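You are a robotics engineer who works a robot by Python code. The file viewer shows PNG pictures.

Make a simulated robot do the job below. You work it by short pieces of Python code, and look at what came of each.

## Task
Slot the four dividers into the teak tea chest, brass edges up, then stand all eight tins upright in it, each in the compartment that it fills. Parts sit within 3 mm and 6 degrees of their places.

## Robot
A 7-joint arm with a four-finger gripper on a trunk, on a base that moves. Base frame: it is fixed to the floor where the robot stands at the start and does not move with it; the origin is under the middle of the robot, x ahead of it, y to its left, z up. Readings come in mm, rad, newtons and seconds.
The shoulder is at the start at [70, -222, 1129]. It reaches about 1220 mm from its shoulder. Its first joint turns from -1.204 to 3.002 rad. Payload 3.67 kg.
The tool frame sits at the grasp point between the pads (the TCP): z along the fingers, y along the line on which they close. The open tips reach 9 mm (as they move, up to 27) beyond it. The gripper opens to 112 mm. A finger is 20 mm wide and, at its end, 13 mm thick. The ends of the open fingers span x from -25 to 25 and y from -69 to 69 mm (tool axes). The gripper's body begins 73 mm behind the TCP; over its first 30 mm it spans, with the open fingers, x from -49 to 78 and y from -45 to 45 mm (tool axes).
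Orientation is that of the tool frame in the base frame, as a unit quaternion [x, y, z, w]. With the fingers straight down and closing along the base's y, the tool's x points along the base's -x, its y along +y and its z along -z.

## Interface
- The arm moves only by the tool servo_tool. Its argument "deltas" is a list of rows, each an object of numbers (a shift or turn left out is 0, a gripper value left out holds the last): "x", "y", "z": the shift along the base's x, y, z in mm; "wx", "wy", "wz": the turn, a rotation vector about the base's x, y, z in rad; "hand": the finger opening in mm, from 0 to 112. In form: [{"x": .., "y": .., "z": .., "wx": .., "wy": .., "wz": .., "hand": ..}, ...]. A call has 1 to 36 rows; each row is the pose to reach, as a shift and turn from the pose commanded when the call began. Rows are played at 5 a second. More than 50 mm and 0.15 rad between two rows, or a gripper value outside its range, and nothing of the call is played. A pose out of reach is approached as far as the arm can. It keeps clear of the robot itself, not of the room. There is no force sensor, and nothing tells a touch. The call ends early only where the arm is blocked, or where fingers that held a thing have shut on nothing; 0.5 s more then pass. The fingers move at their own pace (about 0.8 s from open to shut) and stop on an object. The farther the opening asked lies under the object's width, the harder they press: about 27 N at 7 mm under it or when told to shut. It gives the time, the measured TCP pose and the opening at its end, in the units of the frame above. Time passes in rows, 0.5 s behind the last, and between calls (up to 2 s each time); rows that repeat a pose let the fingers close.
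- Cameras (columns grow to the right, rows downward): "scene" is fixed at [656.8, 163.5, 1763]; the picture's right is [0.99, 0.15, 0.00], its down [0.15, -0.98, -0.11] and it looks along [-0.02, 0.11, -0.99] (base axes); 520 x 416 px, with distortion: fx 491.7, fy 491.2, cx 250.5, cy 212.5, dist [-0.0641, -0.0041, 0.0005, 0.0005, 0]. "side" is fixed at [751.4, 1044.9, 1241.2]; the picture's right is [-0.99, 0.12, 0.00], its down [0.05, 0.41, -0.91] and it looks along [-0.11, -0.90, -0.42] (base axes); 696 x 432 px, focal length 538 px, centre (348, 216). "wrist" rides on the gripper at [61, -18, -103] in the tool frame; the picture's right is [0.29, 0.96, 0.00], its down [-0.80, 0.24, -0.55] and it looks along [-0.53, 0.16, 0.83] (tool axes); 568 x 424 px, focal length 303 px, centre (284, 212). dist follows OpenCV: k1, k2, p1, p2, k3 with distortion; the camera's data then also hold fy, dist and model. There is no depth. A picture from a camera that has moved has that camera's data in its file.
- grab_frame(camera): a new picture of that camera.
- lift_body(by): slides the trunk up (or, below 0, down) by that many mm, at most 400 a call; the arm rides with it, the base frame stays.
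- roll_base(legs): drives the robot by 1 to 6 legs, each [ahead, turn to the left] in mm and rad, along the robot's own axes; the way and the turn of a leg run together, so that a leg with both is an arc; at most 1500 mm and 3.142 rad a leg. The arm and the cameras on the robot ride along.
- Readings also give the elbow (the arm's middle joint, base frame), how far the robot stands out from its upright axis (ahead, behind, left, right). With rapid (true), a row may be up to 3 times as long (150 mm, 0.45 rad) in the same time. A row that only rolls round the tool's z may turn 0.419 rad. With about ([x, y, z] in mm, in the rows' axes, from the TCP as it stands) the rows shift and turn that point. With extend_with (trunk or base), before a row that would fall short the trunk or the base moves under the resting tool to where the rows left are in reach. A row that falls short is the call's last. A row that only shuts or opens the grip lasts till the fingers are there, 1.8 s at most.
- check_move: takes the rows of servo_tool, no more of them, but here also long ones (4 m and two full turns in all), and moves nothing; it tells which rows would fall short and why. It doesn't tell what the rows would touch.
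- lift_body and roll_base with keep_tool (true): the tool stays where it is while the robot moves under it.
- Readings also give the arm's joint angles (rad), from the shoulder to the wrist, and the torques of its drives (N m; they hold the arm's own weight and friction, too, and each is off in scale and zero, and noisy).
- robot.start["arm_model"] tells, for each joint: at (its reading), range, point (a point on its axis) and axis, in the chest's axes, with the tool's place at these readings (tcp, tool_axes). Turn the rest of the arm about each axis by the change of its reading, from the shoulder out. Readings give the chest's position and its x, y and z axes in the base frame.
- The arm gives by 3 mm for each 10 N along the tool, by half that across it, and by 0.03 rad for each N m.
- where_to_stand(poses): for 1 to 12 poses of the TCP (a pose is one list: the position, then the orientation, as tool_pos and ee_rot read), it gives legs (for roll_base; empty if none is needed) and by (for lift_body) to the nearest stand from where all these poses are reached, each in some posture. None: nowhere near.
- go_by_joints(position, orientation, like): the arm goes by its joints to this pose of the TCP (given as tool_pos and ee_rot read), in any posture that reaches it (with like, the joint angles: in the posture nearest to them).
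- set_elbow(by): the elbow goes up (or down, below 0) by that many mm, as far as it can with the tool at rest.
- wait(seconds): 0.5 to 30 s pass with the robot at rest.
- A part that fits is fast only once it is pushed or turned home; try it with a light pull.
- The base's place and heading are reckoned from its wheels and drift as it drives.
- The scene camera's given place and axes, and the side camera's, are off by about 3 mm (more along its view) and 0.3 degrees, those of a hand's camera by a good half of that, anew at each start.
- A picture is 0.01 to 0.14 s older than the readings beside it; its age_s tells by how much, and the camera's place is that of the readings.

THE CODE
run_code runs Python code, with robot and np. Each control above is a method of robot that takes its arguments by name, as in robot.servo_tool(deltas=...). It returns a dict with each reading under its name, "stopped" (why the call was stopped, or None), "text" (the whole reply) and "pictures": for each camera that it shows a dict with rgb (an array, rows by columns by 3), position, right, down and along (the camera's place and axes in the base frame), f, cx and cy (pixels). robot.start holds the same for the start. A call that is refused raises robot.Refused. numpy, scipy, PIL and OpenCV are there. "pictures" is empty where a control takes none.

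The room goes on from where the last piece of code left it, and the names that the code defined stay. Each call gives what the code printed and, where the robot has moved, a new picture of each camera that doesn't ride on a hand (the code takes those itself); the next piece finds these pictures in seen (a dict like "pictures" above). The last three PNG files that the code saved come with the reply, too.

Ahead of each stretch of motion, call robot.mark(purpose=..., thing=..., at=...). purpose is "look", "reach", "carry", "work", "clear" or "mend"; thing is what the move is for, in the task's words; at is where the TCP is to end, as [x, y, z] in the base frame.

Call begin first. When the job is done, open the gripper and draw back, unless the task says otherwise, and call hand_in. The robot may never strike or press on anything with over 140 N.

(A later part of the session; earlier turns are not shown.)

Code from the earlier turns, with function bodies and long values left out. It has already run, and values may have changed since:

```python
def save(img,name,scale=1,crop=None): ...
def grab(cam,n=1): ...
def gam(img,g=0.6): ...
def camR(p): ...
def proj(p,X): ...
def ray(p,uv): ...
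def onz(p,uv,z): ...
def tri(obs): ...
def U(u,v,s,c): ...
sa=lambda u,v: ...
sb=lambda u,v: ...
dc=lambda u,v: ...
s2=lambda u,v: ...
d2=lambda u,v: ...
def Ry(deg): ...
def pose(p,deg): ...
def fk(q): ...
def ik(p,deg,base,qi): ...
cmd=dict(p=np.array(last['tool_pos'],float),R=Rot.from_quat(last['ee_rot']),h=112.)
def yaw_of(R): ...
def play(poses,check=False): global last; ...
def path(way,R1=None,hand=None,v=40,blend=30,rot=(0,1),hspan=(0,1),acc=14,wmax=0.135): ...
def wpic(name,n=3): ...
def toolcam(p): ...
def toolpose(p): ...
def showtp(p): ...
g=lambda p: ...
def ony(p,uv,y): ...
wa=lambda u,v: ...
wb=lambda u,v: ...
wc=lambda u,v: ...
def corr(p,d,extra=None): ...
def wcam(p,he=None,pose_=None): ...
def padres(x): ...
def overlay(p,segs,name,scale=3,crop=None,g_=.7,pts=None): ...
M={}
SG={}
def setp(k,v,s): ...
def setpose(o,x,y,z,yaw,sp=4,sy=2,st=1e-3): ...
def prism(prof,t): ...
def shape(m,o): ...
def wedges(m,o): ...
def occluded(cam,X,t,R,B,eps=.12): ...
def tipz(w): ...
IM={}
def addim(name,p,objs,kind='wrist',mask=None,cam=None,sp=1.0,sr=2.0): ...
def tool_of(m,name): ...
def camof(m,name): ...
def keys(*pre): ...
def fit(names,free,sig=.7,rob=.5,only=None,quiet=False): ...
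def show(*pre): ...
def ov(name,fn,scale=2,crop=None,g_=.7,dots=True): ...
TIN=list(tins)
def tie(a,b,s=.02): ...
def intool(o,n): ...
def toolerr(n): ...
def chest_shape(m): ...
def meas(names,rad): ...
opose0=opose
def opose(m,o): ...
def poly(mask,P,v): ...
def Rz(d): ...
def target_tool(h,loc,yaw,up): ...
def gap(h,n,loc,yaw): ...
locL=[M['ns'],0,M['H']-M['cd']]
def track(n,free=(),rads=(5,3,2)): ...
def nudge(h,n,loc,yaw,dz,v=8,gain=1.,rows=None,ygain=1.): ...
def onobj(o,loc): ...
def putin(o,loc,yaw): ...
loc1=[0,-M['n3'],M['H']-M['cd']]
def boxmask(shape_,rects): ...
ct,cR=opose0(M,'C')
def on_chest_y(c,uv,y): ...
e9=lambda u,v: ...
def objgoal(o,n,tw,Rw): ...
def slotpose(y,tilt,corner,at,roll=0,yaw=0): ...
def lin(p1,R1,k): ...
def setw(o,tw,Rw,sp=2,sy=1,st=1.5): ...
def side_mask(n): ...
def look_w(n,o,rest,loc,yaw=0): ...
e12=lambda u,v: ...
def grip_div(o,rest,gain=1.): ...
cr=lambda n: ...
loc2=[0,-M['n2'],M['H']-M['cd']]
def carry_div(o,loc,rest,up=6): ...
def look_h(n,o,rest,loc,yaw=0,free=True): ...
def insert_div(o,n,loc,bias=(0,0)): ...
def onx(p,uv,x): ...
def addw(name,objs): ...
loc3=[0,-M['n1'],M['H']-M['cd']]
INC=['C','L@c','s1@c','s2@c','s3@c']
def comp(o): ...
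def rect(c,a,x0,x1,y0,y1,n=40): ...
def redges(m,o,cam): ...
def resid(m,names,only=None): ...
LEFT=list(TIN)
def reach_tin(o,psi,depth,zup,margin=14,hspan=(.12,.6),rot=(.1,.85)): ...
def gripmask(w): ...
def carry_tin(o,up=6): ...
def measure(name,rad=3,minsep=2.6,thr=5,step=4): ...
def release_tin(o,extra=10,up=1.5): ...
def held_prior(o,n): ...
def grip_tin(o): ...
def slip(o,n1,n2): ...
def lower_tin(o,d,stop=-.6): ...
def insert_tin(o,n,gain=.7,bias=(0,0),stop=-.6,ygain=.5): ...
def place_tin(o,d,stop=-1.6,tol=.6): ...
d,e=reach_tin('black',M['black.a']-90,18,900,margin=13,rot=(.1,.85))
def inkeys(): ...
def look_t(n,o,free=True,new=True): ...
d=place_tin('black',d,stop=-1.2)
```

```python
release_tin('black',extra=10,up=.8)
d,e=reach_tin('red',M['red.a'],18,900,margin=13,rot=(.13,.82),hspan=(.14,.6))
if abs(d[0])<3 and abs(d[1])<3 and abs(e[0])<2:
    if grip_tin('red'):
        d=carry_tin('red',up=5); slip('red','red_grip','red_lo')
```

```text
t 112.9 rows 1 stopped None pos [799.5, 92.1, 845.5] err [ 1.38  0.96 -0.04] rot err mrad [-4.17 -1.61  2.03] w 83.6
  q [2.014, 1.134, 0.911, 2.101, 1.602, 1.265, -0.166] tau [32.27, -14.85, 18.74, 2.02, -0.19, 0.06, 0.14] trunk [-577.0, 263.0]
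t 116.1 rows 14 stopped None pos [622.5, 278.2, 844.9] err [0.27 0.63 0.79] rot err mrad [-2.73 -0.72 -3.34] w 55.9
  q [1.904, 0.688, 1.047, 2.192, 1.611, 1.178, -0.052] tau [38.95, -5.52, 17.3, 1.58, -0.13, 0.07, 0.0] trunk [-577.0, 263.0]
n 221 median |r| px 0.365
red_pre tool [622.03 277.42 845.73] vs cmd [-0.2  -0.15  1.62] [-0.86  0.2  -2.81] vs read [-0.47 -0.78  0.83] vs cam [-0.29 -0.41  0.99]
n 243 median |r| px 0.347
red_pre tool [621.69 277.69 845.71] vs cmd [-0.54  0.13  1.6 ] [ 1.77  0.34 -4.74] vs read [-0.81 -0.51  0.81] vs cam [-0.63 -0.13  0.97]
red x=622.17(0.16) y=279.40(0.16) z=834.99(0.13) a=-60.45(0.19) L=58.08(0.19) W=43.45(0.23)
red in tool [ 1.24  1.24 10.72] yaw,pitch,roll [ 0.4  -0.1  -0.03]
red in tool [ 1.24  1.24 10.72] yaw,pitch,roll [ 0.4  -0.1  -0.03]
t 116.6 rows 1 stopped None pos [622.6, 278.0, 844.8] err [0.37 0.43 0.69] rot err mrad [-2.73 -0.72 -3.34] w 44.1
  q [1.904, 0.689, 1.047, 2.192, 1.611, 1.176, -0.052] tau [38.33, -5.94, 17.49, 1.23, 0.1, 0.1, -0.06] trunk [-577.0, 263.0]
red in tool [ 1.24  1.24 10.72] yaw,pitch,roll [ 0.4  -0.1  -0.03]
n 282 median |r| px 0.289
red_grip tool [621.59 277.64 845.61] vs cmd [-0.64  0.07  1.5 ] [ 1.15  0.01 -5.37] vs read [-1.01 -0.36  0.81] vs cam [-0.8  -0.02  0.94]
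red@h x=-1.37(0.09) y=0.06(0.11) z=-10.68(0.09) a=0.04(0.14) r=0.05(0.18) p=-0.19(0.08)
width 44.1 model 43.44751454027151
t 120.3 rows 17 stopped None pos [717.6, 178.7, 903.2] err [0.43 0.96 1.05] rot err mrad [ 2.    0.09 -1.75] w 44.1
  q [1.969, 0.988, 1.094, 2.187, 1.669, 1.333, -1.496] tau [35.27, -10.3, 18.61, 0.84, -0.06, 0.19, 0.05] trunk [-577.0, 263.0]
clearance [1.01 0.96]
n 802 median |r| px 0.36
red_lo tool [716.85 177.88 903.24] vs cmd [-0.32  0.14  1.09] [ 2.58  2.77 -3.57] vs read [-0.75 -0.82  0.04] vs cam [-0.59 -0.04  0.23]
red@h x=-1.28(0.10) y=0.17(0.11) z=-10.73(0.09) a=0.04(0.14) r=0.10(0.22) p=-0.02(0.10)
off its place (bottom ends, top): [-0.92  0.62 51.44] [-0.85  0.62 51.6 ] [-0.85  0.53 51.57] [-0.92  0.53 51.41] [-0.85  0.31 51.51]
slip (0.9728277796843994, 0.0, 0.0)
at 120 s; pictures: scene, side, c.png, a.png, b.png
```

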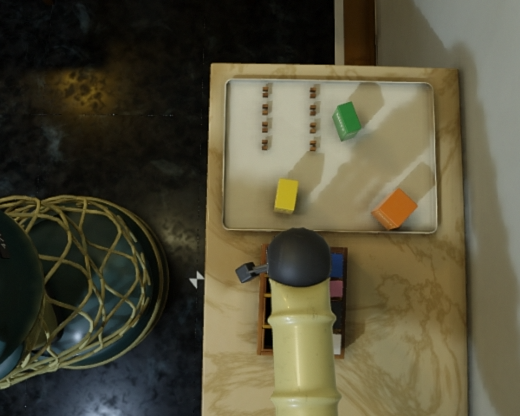

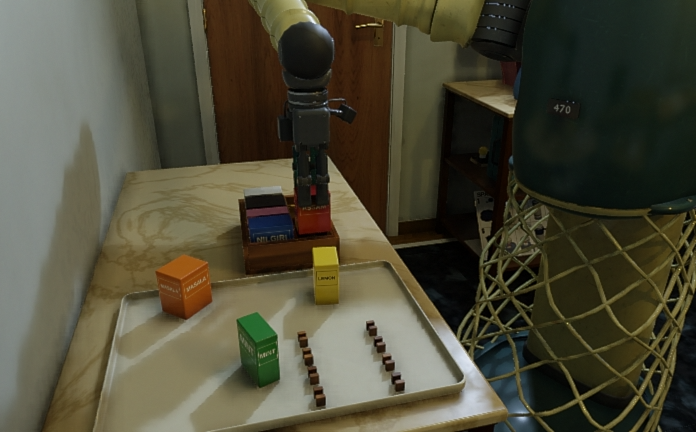

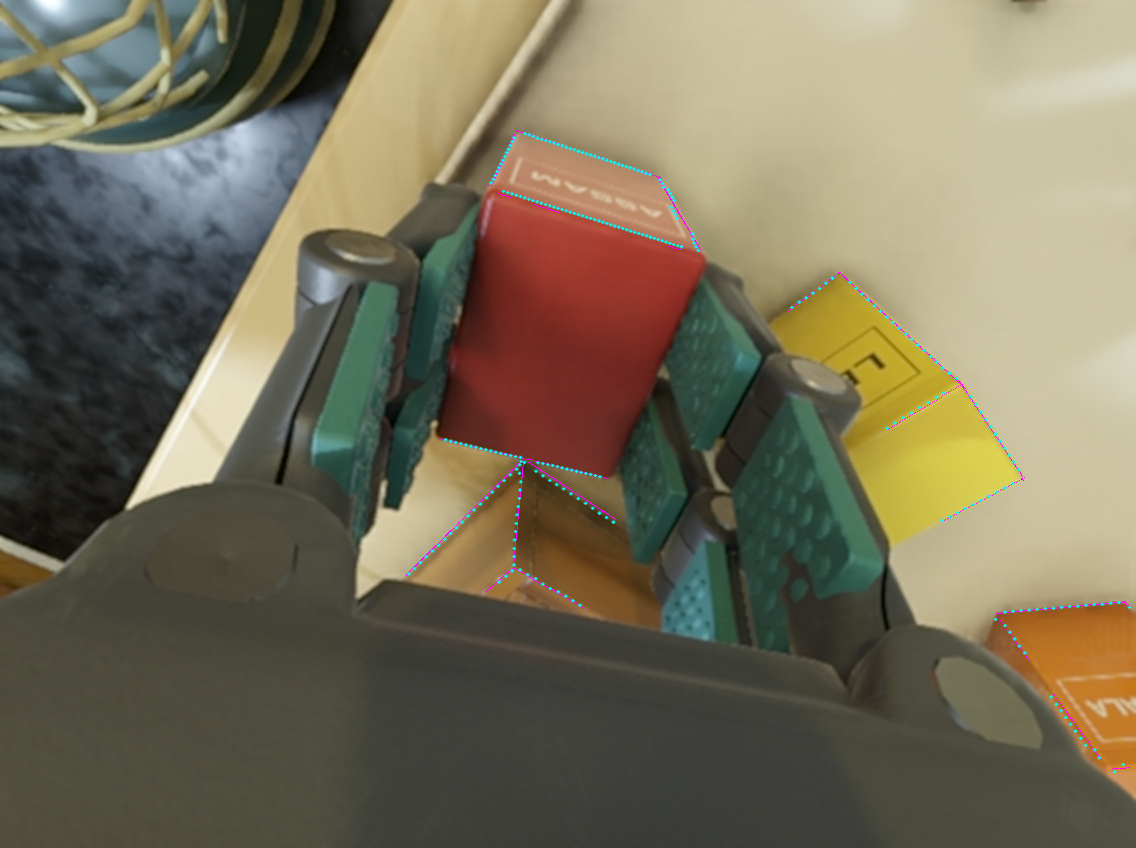

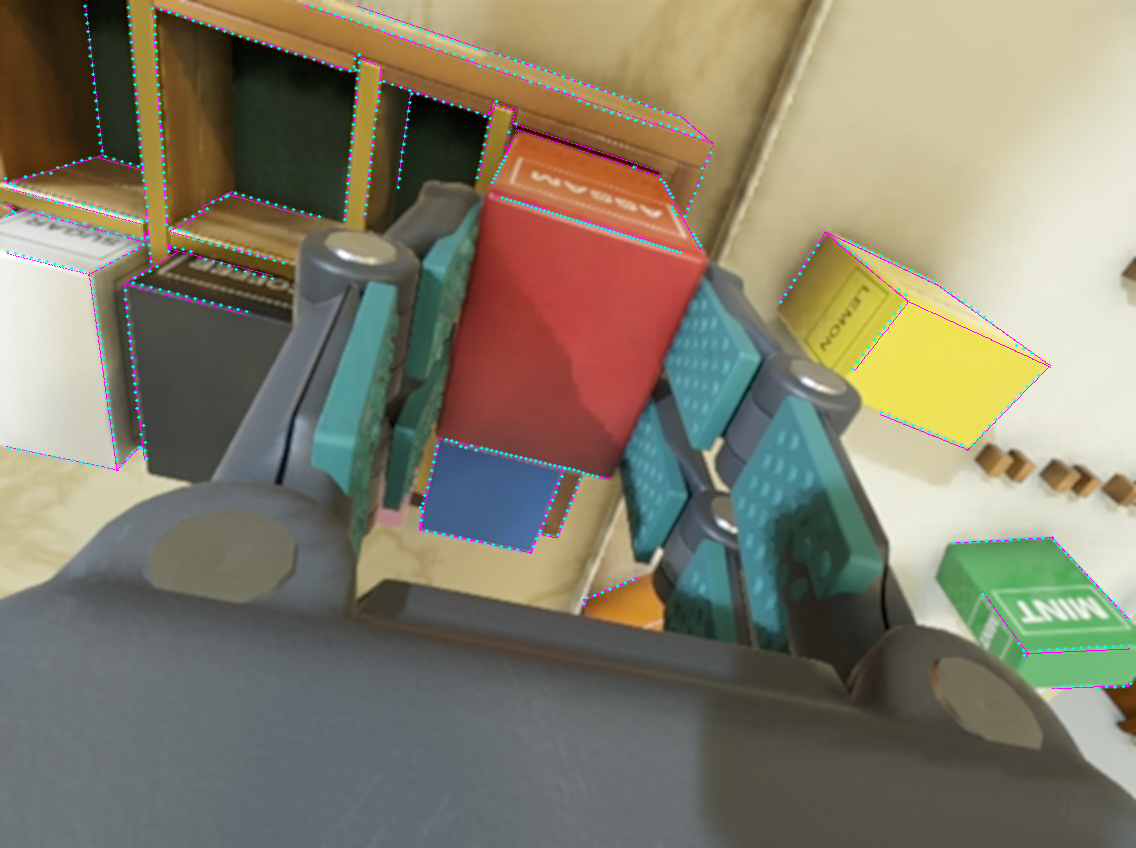

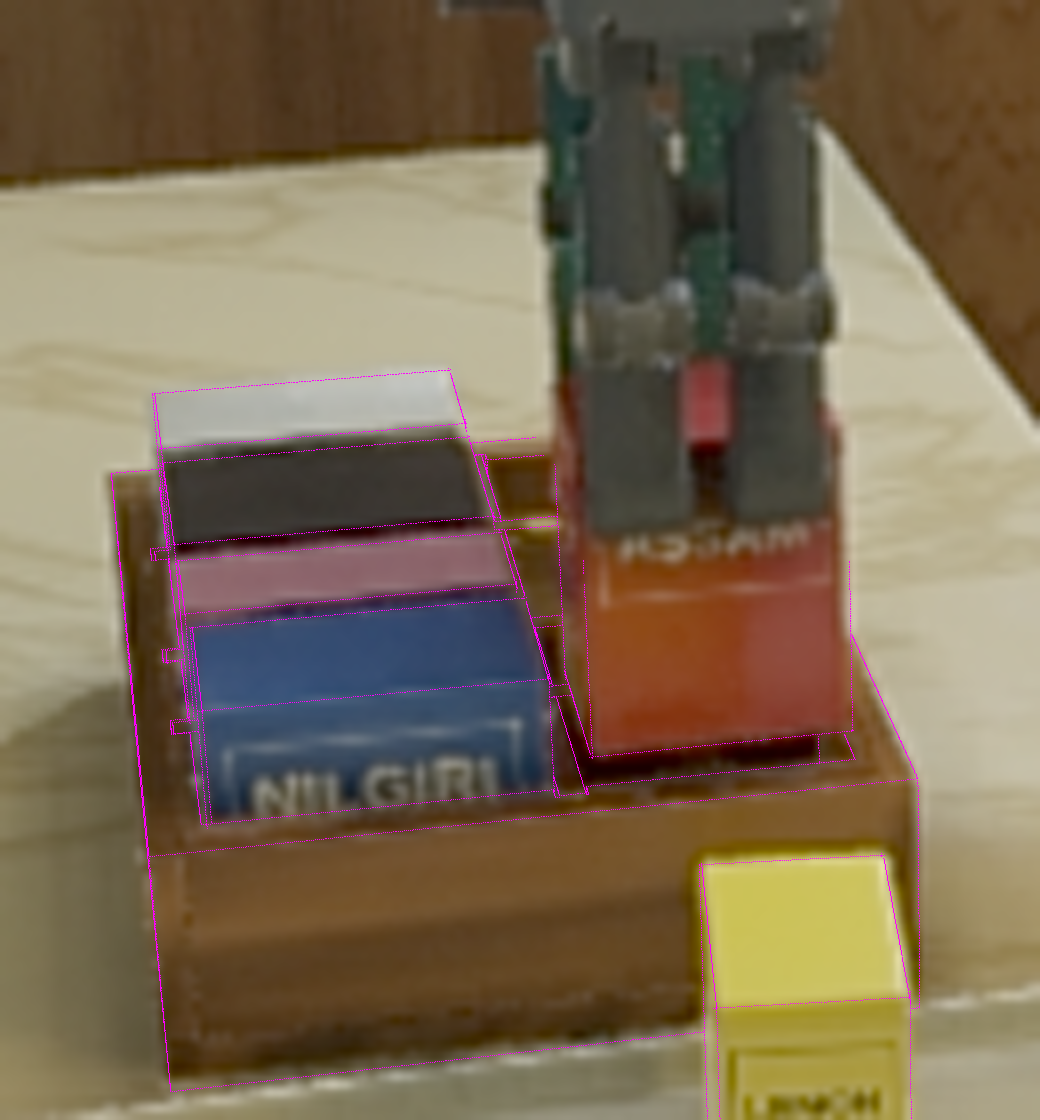

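```python
def refit_div(n,o):
    ks=['L@c.x','L@c.a']+[f's{i}@c.{k}' for i in (1,2,3) for k in 'ya']
    for k in ks: SG[k]=(M[k],.15 if k.endswith('a') else .4)
    for rad in (3,2): meas([n],rad); fit([n],keys(n,*ks,*inkeys()),only=INC)
    ct,cR=opose0(M,'C'); print([((opose0(M,k)[0]-ct)@cR-l)[:2] for k,l in (('L@c',locL),('s1@c',loc1),('s2@c',loc2),('s3@c',loc3))]); print(comp(o)); toolerr(n)
    return gap(o+'@h',n,comp(o)[0],0)
d=refit_div('red_lo','red'); d=place_tin('red',d,stop=-1.2)
```

```text
n 496 median |r| px 0.274
n 506 median |r| px 0.307
[array([0.11, 0.83]), array([-0.23,  1.11]), array([-0.15,  0.63]), array([0.14, 0.23])]
(array([-40.87,  70.72,  26.23]), array([1.05, 1.18]))
red_lo tool [716.48 178.02 902.84] vs cmd [-0.69  0.27  0.69] [ 1.77  0.91 -2.35] vs read [-1.12 -0.68 -0.36] vs cam [-0.96  0.1  -0.17]
off its place (bottom ends, top): [-0.93  0.93 51.14] [-0.86  0.93 51.3 ] [-0.86  0.84 51.28] [-0.93  0.84 51.12] [-0.87  0.62 51.21]
correction [ 0.59 -0.48  0.  ] 0.04550329578345664
t 121.0 rows 2 stopped None pos [718.1, 179.0, 898.7] err [0.34 1.73 0.5 ] rot err mrad [ 2.    0.09 -2.55] w 44.1
  q [1.963, 0.986, 1.089, 2.183, 1.662, 1.326, -1.497] tau [34.97, -10.58, 17.72, 0.71, -0.1, 0.16, 0.03] trunk [-577.0, 263.0]
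n 768 median |r| px 0.353
red_lo2 tool [718.43 178.44 898.74] vs cmd [0.67 1.18 0.54] [ 3.8   2.27 -4.87] vs read [ 0.33 -0.56  0.04] vs cam [-0.05 -0.   -0.2 ]
off its place (bottom ends, top): [ 0.84  1.37 46.86] [ 0.96  1.37 47.07] [ 0.96  1.21 47.06] [ 0.84  1.21 46.85] [ 0.91  0.94 46.96]
at 121 s; pictures: scene, side, a.png, b.png
```

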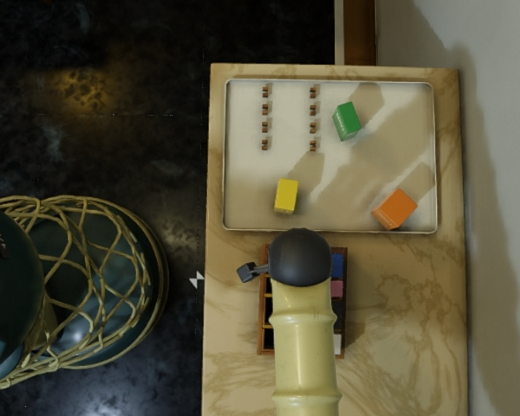

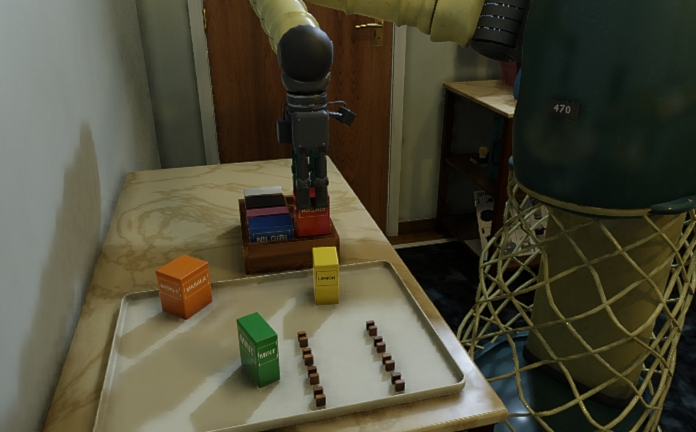

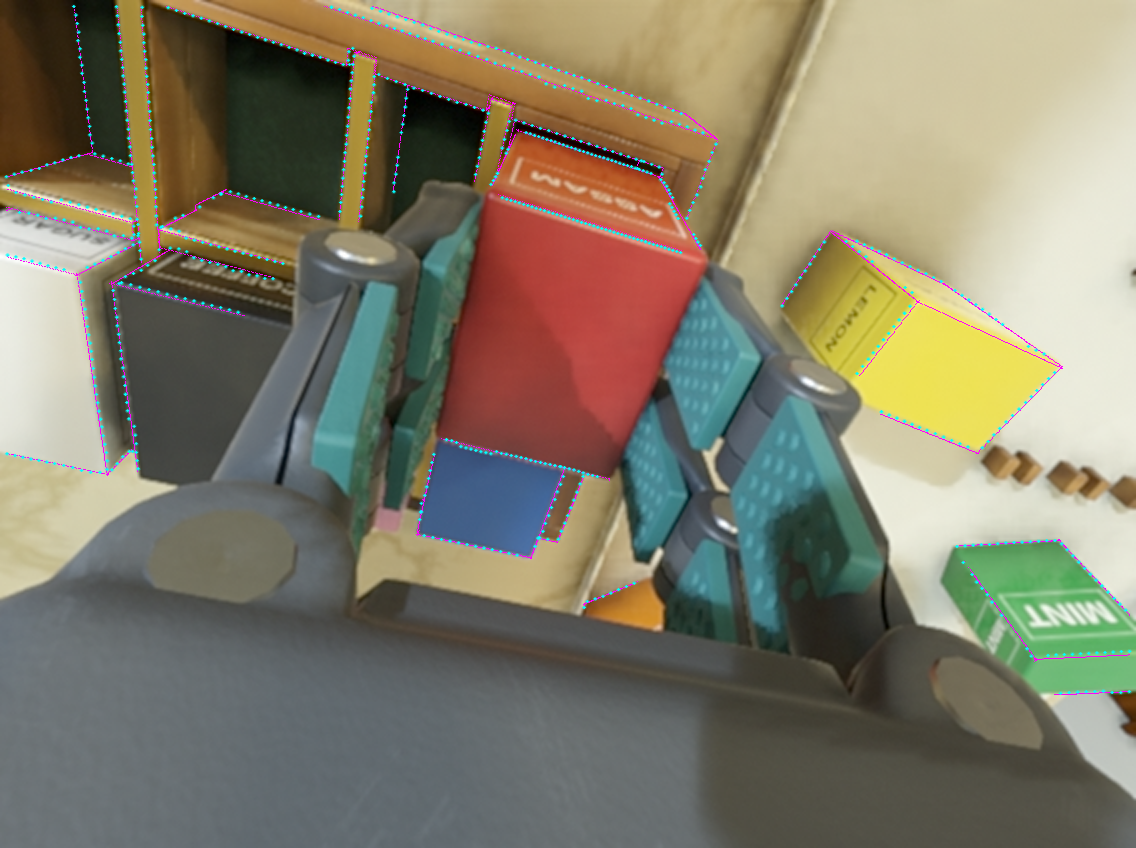

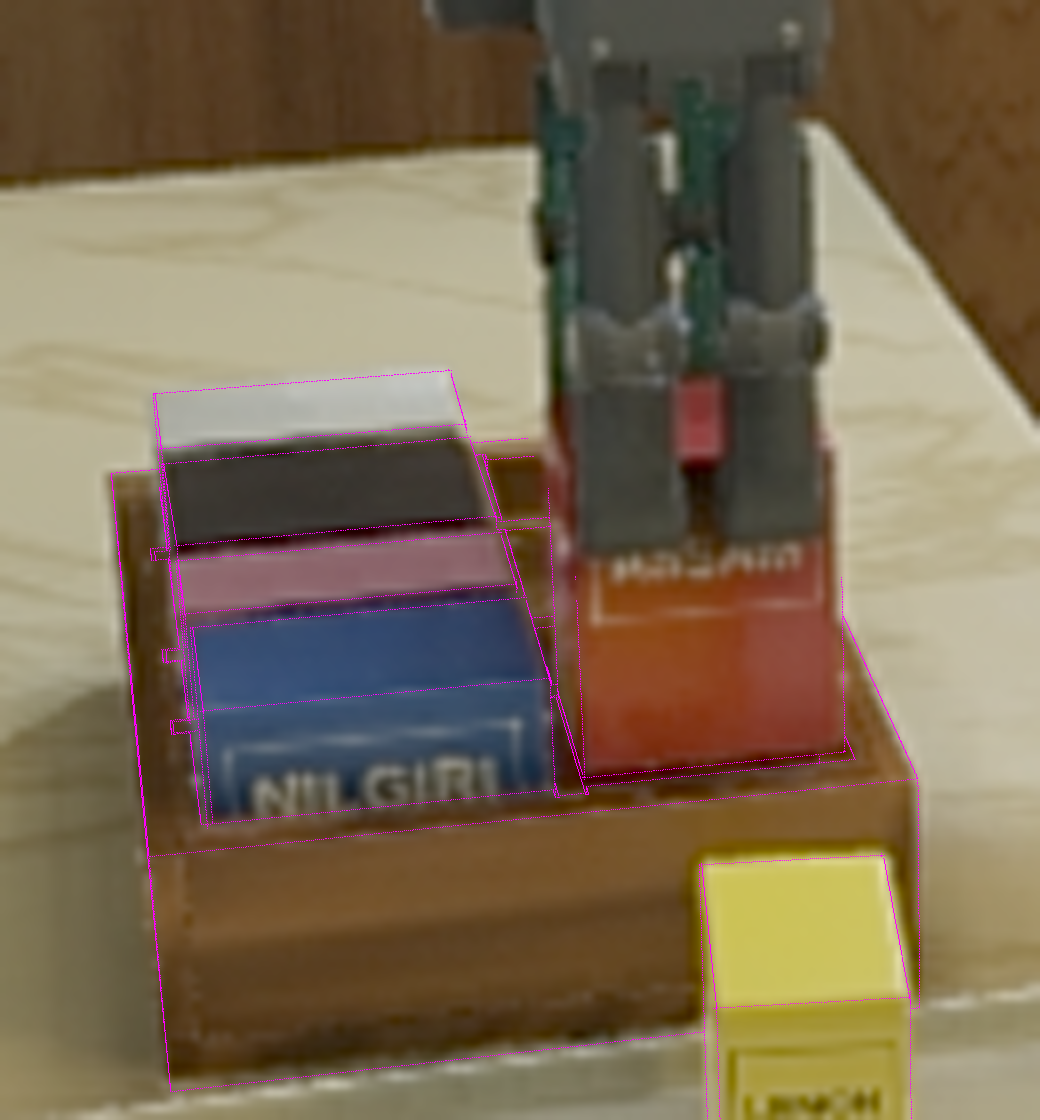

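```python
r=play([(cmd['p']+cR@np.array([-.45,-1.0,-.4]),cmd['R'],None)])
d=look_t('red_lo3','red',free=False)
if (abs(d[:4,:2]).max(0)<comp('red')[1]*.9).all(): d=insert_tin('red','red_lo3',gain=.45,ygain=0,stop=-1.2)
```

```text
t 121.3 rows 1 stopped None pos [716.5, 178.4, 898.3] err [-0.9   2.17  0.5 ] rot err mrad [ 2.    0.09 -2.55] w 44.1
  q [1.963, 0.988, 1.089, 2.185, 1.66, 1.326, -1.496] tau [34.69, -10.69, 18.49, 1.15, -0.12, 0.05, 0.07] trunk [-577.0, 263.0]
n 769 median |r| px 0.319
red_lo3 tool [717.8  178.07 898.08] vs cmd [0.4  1.84 0.28] [ 3.43  2.56 -4.72] vs read [ 1.3  -0.33 -0.22] vs cam [-0.03  0.62  0.03]
off its place (bottom ends, top): [ 0.16  1.02 46.24] [ 0.28  1.02 46.44] [ 0.28  0.86 46.39] [ 0.16  0.86 46.18] [ 0.29  0.6  46.31]
off its place (bottom ends, top): [ 0.16  1.02 46.24] [ 0.28  1.02 46.44] [ 0.28  0.86 46.39] [ 0.16  0.86 46.18] [ 0.29  0.6  46.31]
correction [-0.06 -0.43  0.  ] 0.0
t 122.3 rows 3 stopped None pos [716.9, 177.6, 892.3] err [-0.44  1.8  -1.14] rot err mrad [ 2.    0.09 -2.55] w 44.1
  q [1.958, 0.986, 1.084, 2.187, 1.653, 1.319, -1.492] tau [35.87, -10.39, 18.44, 1.02, -0.17, 0.37, 0.06] trunk [-577.0, 263.0]
n 737 median |r| px 0.356
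red_in tool [716.73 177.62 893.18] vs cmd [-0.61  1.82 -0.26] [ 3.76  2.73 -4.76] vs read [-0.17  0.02  0.88] vs cam [-0.9   0.85  0.13]
off its place (bottom ends, top): [-1.05  0.68 41.24] [-0.98  0.68 41.44] [-0.99  0.59 41.4 ] [-1.05  0.59 41.2 ] [-0.97  0.32 41.32]
slip (0.9981752256338968, 0.0, 0.0)
t 124.0 rows 7 stopped None pos [718.1, 175.3, 850.8] err [ 0.02 -0.19 -0.12] rot err mrad [ 2.    0.09 -0.55] w 44.1
  q [1.901, 0.983, 1.059, 2.182, 1.587, 1.274, -1.482] tau [34.92, -9.08, 17.27, 1.67, -0.13, 0.38, 0.06] trunk [-577.0, 263.0]
n 672 median |r| px 0.495
red_home tool [718.26 176.23 851.77] vs cmd [0.18 0.74 0.86] [ 2.57  5.63 -5.9 ] vs read [0.16 0.93 0.97] vs cam [0.03 0.51 0.64]
off its place (bottom ends, top): [ 0.04 -0.89  0.18] [ 0.11 -0.89  0.37] [ 0.11 -0.98  0.15] [ 0.04 -0.98 -0.04] [ 0.34 -1.25  0.17]
at 124 s; pictures: scene, side, a.png, b.png
```

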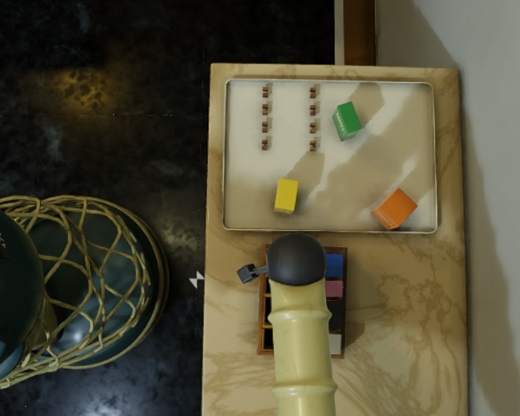

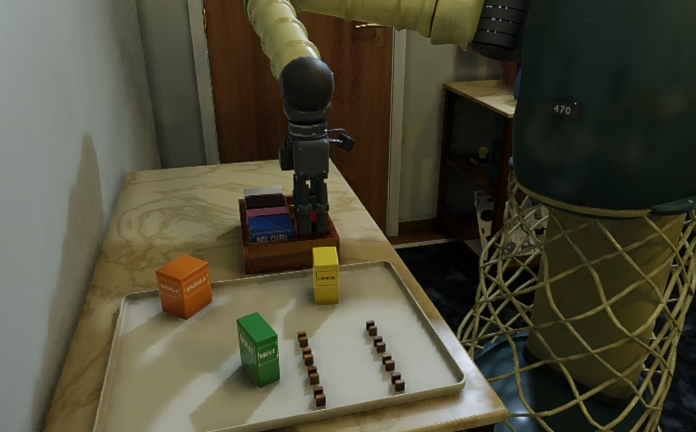

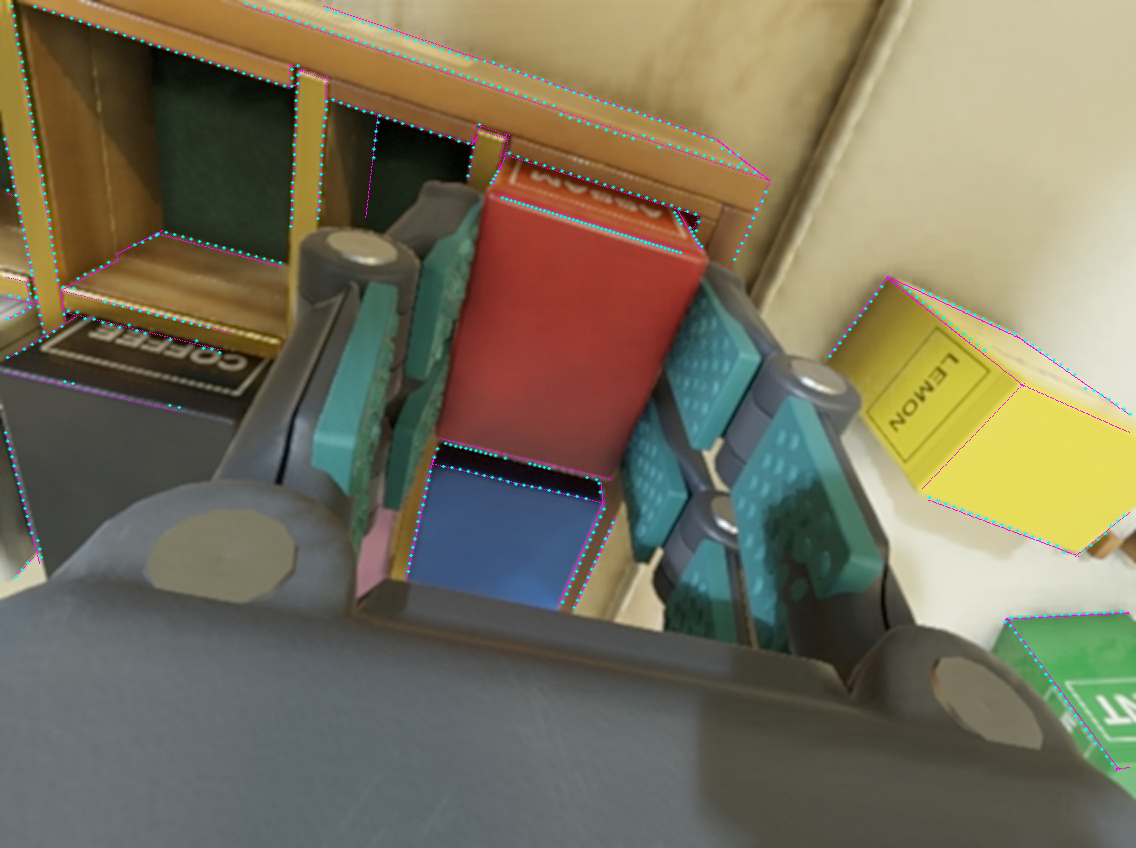

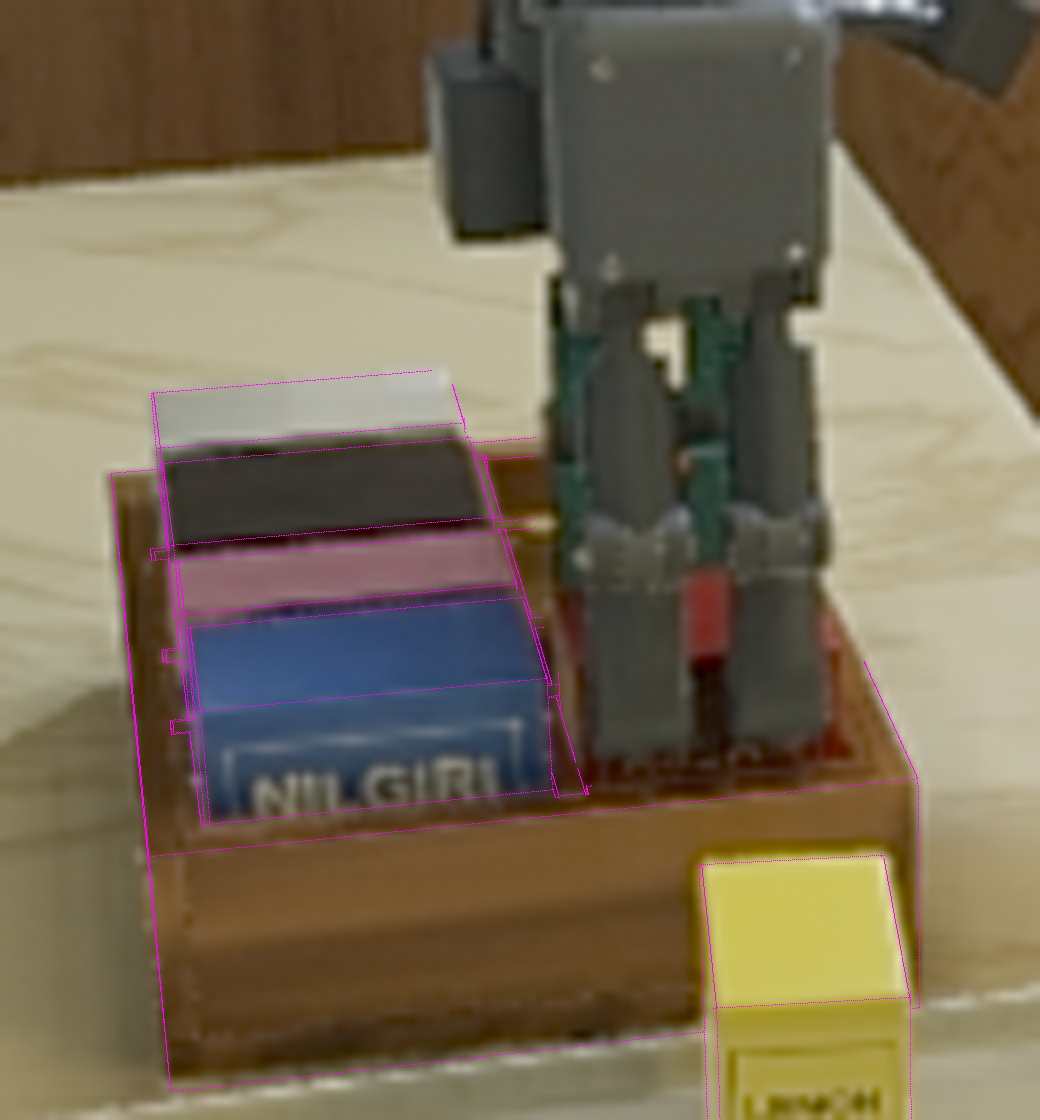

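```python
r=play([(cmd['p']+[0,0,50],cmd['R'],None),(onobj('orange',[0,0,65]),Ry(M['orange.a']),None),(onobj('orange',[0,0,8]),Ry(M['orange.a']),None),(onobj('orange',[0,0,110]),Ry(M['orange.a']),None)],check=True)
if 'every row is in reach' in r['text']:
    release_tin('red',extra=12,up=.5)
    d,e=reach_tin('orange',M['orange.a'],18,903,margin=13,rot=(.14,.82),hspan=(.14,.4))
    if abs(d[0])<3 and abs(d[1])<3 and abs(e[0])<2:
        if grip_tin('orange'):
            d=carry_tin('orange',up=5); slip('orange','orange_grip','orange_lo')
```

```text
4 every row is in reach
t 124.6 rows 1 stopped None pos [718.8, 176.6, 851.7] err [0.72 1.11 0.28] rot err mrad [ 4.    0.19 -0.55] w 55.8
  q [1.899, 0.981, 1.059, 2.18, 1.588, 1.272, -1.484] tau [34.85, -9.37, 18.03, 1.89, -0.05, 0.26, 0.02] trunk [-577.0, 263.0]
t 128.0 rows 15 stopped None pos [919.6, 313.8, 844.2] err [-0.66  1.86  0.6 ] rot err mrad [6.25 0.93 0.12] w 63.6
  q [1.761, 0.703, 1.159, 1.532, 1.735, 1.286, -2.704] tau [48.57, -4.86, 20.01, 0.16, -0.15, 0.1, 0.03] trunk [-577.0, 263.0]
n 159 median |r| px 0.295
orange_pre tool [920.72 313.31 844.98] vs cmd [0.46 1.37 1.38] [4.98 2.57 0.96] vs read [ 1.12 -0.49  0.78] vs cam [0.07 0.35 0.56]
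n 154 median |r| px 0.243
orange_pre tool [920.46 313.02 844.92] vs cmd [0.21 1.08 1.33] [ 5.01  3.06 -0.67] vs read [ 0.86 -0.78  0.72] vs cam [-0.18  0.06  0.51]
orange x=920.54(0.27) y=312.50(0.34) z=834.98(0.13) a=53.73(0.18) L=58.08(0.21) W=50.25(0.28)
orange in tool [ 0.4  -0.42  9.94] yaw,pitch,roll [-0.08  0.13 -0.31]
orange in tool [ 0.4  -0.42  9.94] yaw,pitch,roll [-0.08  0.13 -0.31]
t 128.5 rows 1 stopped None pos [920.0, 313.5, 843.8] err [-0.26  1.56  0.2 ] rot err mrad [6.25 0.93 0.12] w 50.8
  q [1.761, 0.703, 1.159, 1.531, 1.735, 1.286, -2.704] tau [48.1, -4.45, 19.63, 0.34, -0.03, 0.11, 0.0] trunk [-577.0, 263.0]
orange in tool [ 0.4  -0.42  9.94] yaw,pitch,roll [-0.08  0.13 -0.31]
n 171 median |r| px 0.122
orange_grip tool [920.65 312.95 844.26] vs cmd [0.4  1.01 0.66] [ 6.05  2.33 -1.3 ] vs read [ 0.65 -0.55  0.46] vs cam [-0.31  0.17  0.1 ]
orange@h x=-0.21(0.08) y=-0.04(0.11) z=-9.94(0.08) a=0.04(0.12) r=-0.43(0.17) p=0.16(0.08)
width 50.8 model 50.25487429487829
t 132.0 rows 16 stopped None pos [724.5, 87.3, 901.9] err [-0.67  1.33  0.49] rot err mrad [ 0.09 -2.   -3.75] w 50.8
  q [2.021, 1.196, 1.045, 2.274, 1.627, 1.391, -1.6] tau [29.35, -14.51, 18.05, 1.37, -0.1, 0.05, 0.06] trunk [-577.0, 263.0]
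clearance [1.09 1.24]
n 564 median |r| px 0.466
orange_lo tool [724.24  87.12 901.33] vs cmd [-0.93  1.15 -0.07] [-1.34  1.18 -6.79] vs read [-0.26 -0.18 -0.57] vs cam [-1.09  0.6  -0.08]
orange@h x=0.01(0.10) y=0.15(0.12) z=-9.77(0.09) a=0.12(0.13) r=-0.30(0.21) p=0.47(0.08)
off its place (bottom ends, top): [-1.02  1.71 51.11] [-0.94  1.71 50.82] [-0.94  1.6  50.26] [-1.02  1.6  50.55] [-0.29  2.06 50.68]
slip (0.9414422050238466, 0.0, 0.0)
at 132 s; pictures: scene, side, c.png, a.png, b.png
```

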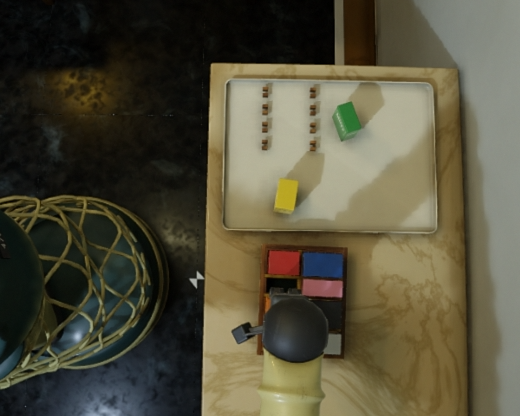

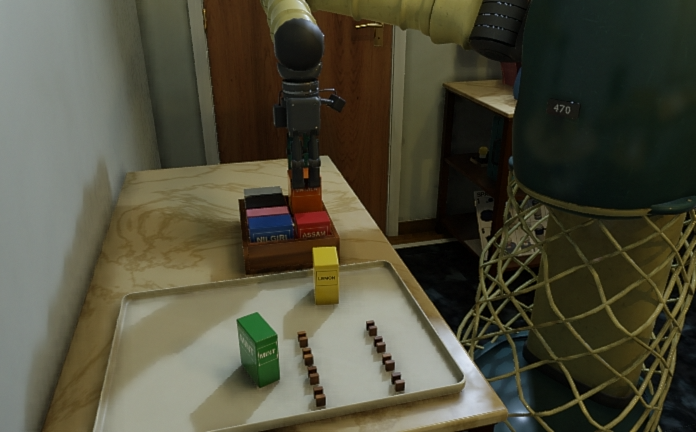

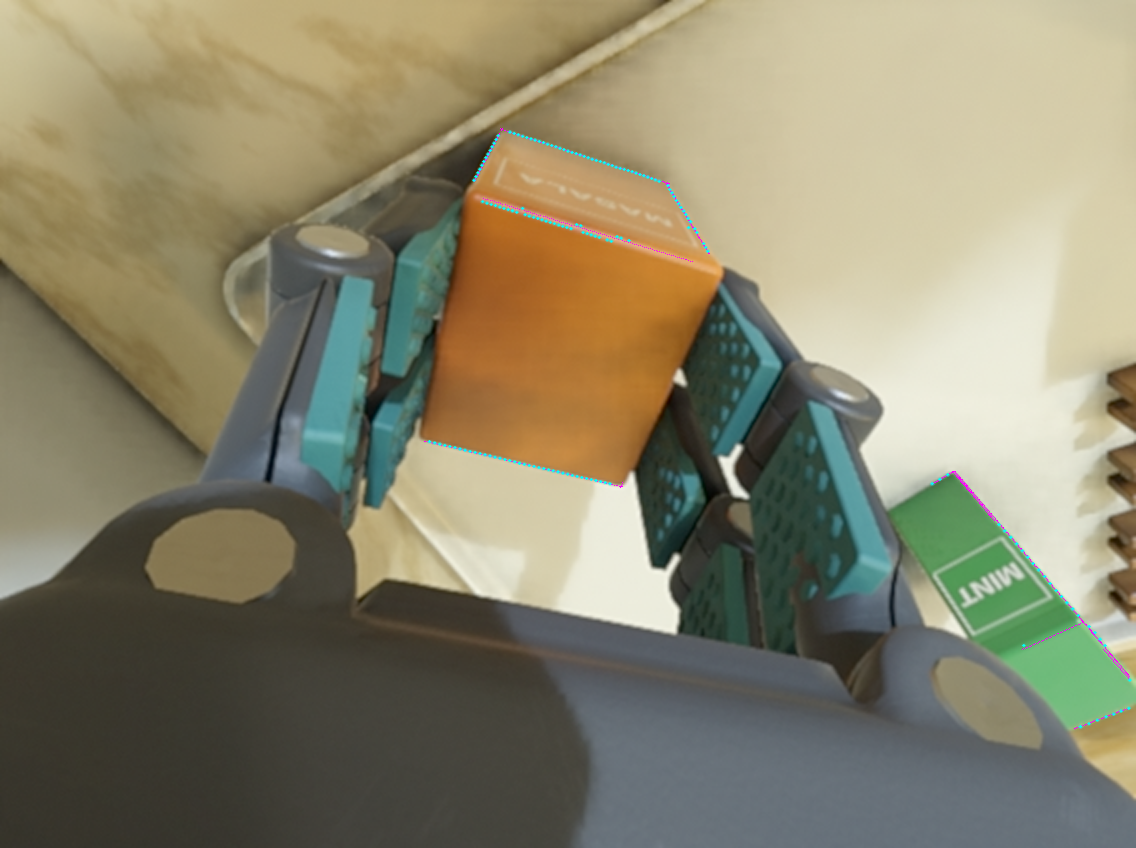

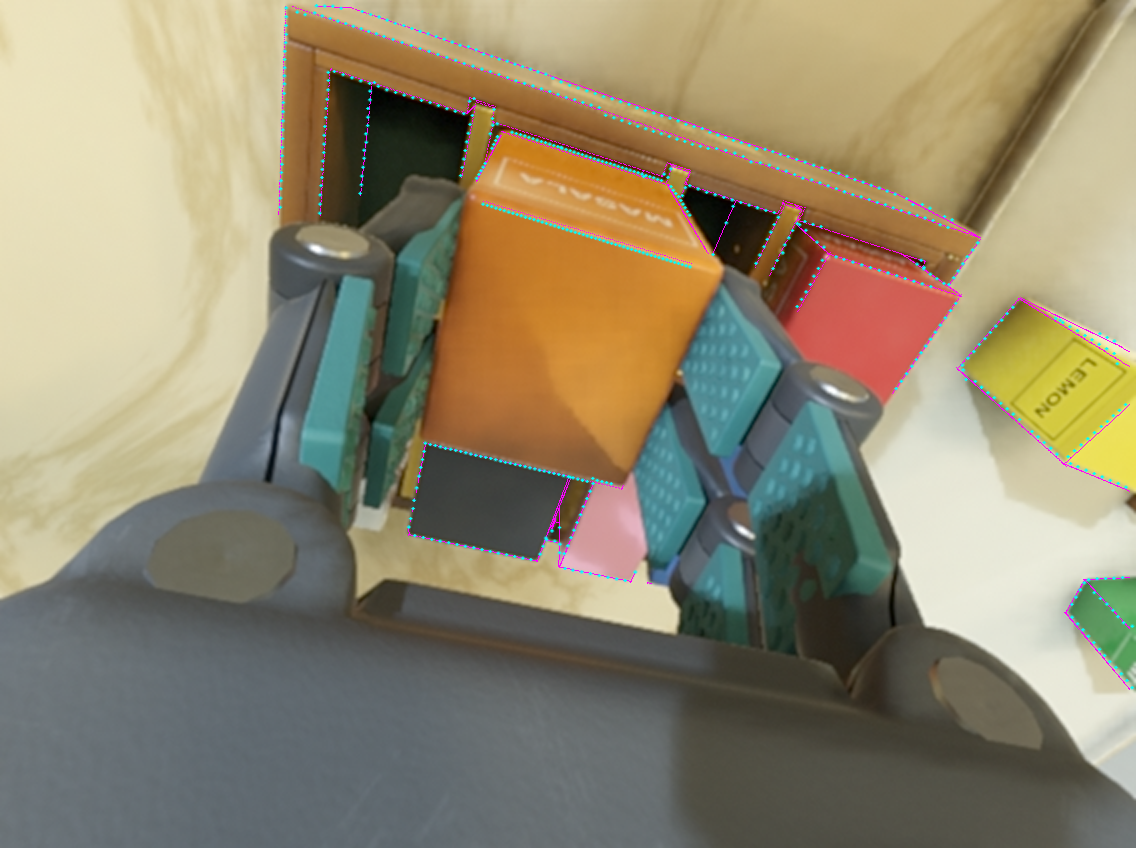

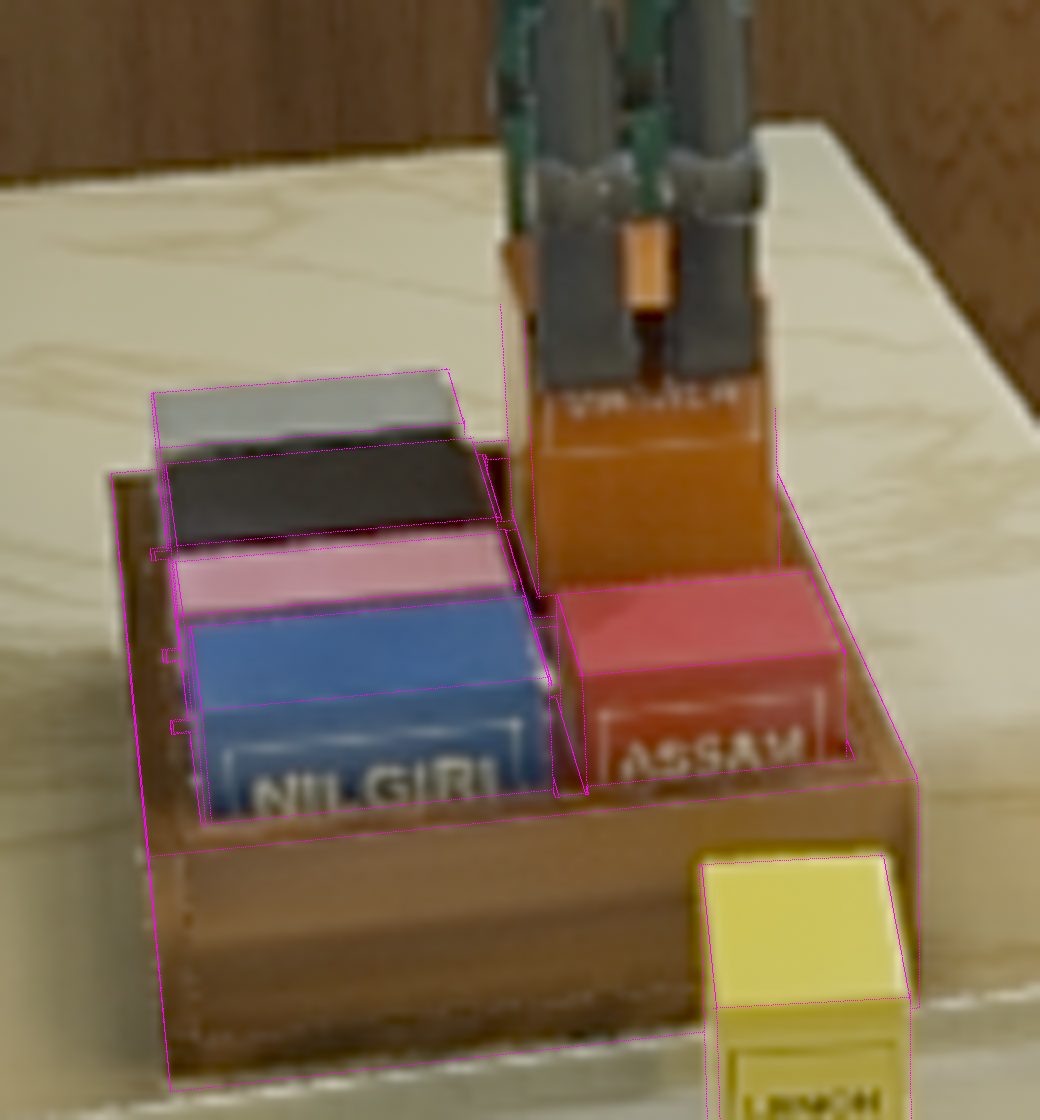

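```python
def regrip_fit(o):
    n=o+'_grip'; meas([n],2); fit([n],keys(o+'@h'),only=[o+'@h']); show(o+'@h')
regrip_fit('orange'); d=refit_div('orange_lo','orange')
def place2(o,d,stop=-1.2,gx=.5,gy=.8):
    h=o+'@h'; n=o+'_lo'; loc,cl=comp(o); k=1
    while (abs(d[:4,:2]).max(0)>cl*(.55 if k==1 else .9)).any():
        if k==3: return d
        e=d[:4,:2].mean(0); dz=max(.3,d[:4,2].min()-M['cd']-1.8); p1=cmd['p']-cR@np.array([e[0]*gx,e[1]*gy,0])
        r=play([(p1-[0,0,dz/2],cmd['R'],None),(p1-[0,0,dz],cmd['R'],None)] if k==1 else [(p1-[0,0,dz],cmd['R'],None)]); k+=1
        n=f'{o}_lo{k}'; d=look_t(n,o,free=False)
    return insert_tin(o,n,gain=.5,ygain=0,stop=stop)
d=place2('orange',d)
```

```text
n 151 median |r| px 0.148
orange@h x=-0.19(0.08) y=-0.02(0.11) z=-9.94(0.08) a=0.04(0.12) r=-0.43(0.17) p=0.18(0.08)
n 392 median |r| px 0.304
n 380 median |r| px 0.275
[array([0.11, 0.83]), array([-0.27,  0.7 ]), array([-0.15,  0.61]), array([0.12, 0.06])]
(array([-40.83, -22.1 ,  26.23]), array([1.09, 1.44]))
orange_lo tool [724.38  87.07 901.35] vs cmd [-0.79  1.1  -0.06] [-0.26  1.54 -3.8 ] vs read [-0.12 -0.23 -0.55] vs cam [-0.95  0.55 -0.06]
off its place (bottom ends, top): [-0.89  1.49 50.84] [-0.74  1.48 50.46] [-0.74  1.3  50.19] [-0.9   1.3  50.58] [-0.48  1.94 50.52]
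t 132.7 rows 2 stopped None pos [725.2, 84.4, 899.1] err [-0.48 -0.5   0.51] rot err mrad [ 0.09 -2.   -3.75] w 50.8
  q [2.021, 1.203, 1.042, 2.274, 1.623, 1.391, -1.606] tau [28.85, -13.69, 17.44, 1.87, -0.17, 0.17, 0.0] trunk [-577.0, 263.0]
n 613 median |r| px 0.447
orange_lo2 tool [725.37  84.78 899.63] vs cmd [-0.31 -0.12  1.04] [-0.96  1.63 -5.59] vs read [0.17 0.38 0.53] vs cam [-0.64  0.41  0.47]
off its place (bottom ends, top): [-0.02 -0.96 49.05] [ 0.08 -0.96 48.65] [ 0.08 -1.08 48.39] [-0.02 -1.08 48.79] [ 0.35 -0.46 48.72]
off its place (bottom ends, top): [-0.02 -0.96 49.05] [ 0.08 -0.96 48.65] [ 0.08 -1.08 48.39] [-0.02 -1.08 48.79] [ 0.35 -0.46 48.72]
correction [-0.06  0.51  0.  ] 0.0
t 133.6 rows 3 stopped None pos [725.6, 84.6, 891.3] err [-0.02 -0.81 -0.32] rot err mrad [ 0.09 -2.   -3.75] w 50.8
  q [2.012, 1.199, 1.035, 2.274, 1.611, 1.379, -1.6] tau [28.82, -14.46, 18.13, 2.03, -0.11, 0.12, 0.07] trunk [-577.0, 263.0]
n 567 median |r| px 0.445
orange_in tool [724.83  85.22 892.37] vs cmd [-0.79 -0.18  0.75] [-0.26  1.3  -5.77] vs read [-0.77  0.62  1.07] vs cam [-1.5   0.33  0.55]
off its place (bottom ends, top): [-0.6  -0.4  41.82] [-0.47 -0.4  41.46] [-0.47 -0.54 41.23] [-0.6  -0.54 41.6 ] [-0.25  0.05 41.53]
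slip (0.9916295495375794, 0.0, 0.0)
t 135.2 rows 7 stopped None pos [725.5, 85.6, 849.8] err [-0.41 -0.06  0.91] rot err mrad [ 0.09 -2.   -1.75] w 50.8
  q [1.96, 1.185, 0.993, 2.265, 1.545, 1.316, -1.59] tau [28.51, -12.67, 17.2, 1.47, -0.47, 0.11, 0.17] trunk [-577.0, 263.0]
n 571 median |r| px 0.703
orange_home tool [725.48  86.14 851.  ] vs cmd [-0.43  0.49  2.11] [-0.43  3.23 -1.83] vs read [-0.02  0.54  1.2 ] vs cam [-0.49  0.53  1.23]
off its place (bottom ends, top): [0.29 0.4  0.62] [0.31 0.4  0.24] [ 0.31  0.38 -0.02] [0.29 0.38 0.36] [0.62 0.93 0.3 ]
at 135 s; pictures: scene, side, a.png, b.png
```

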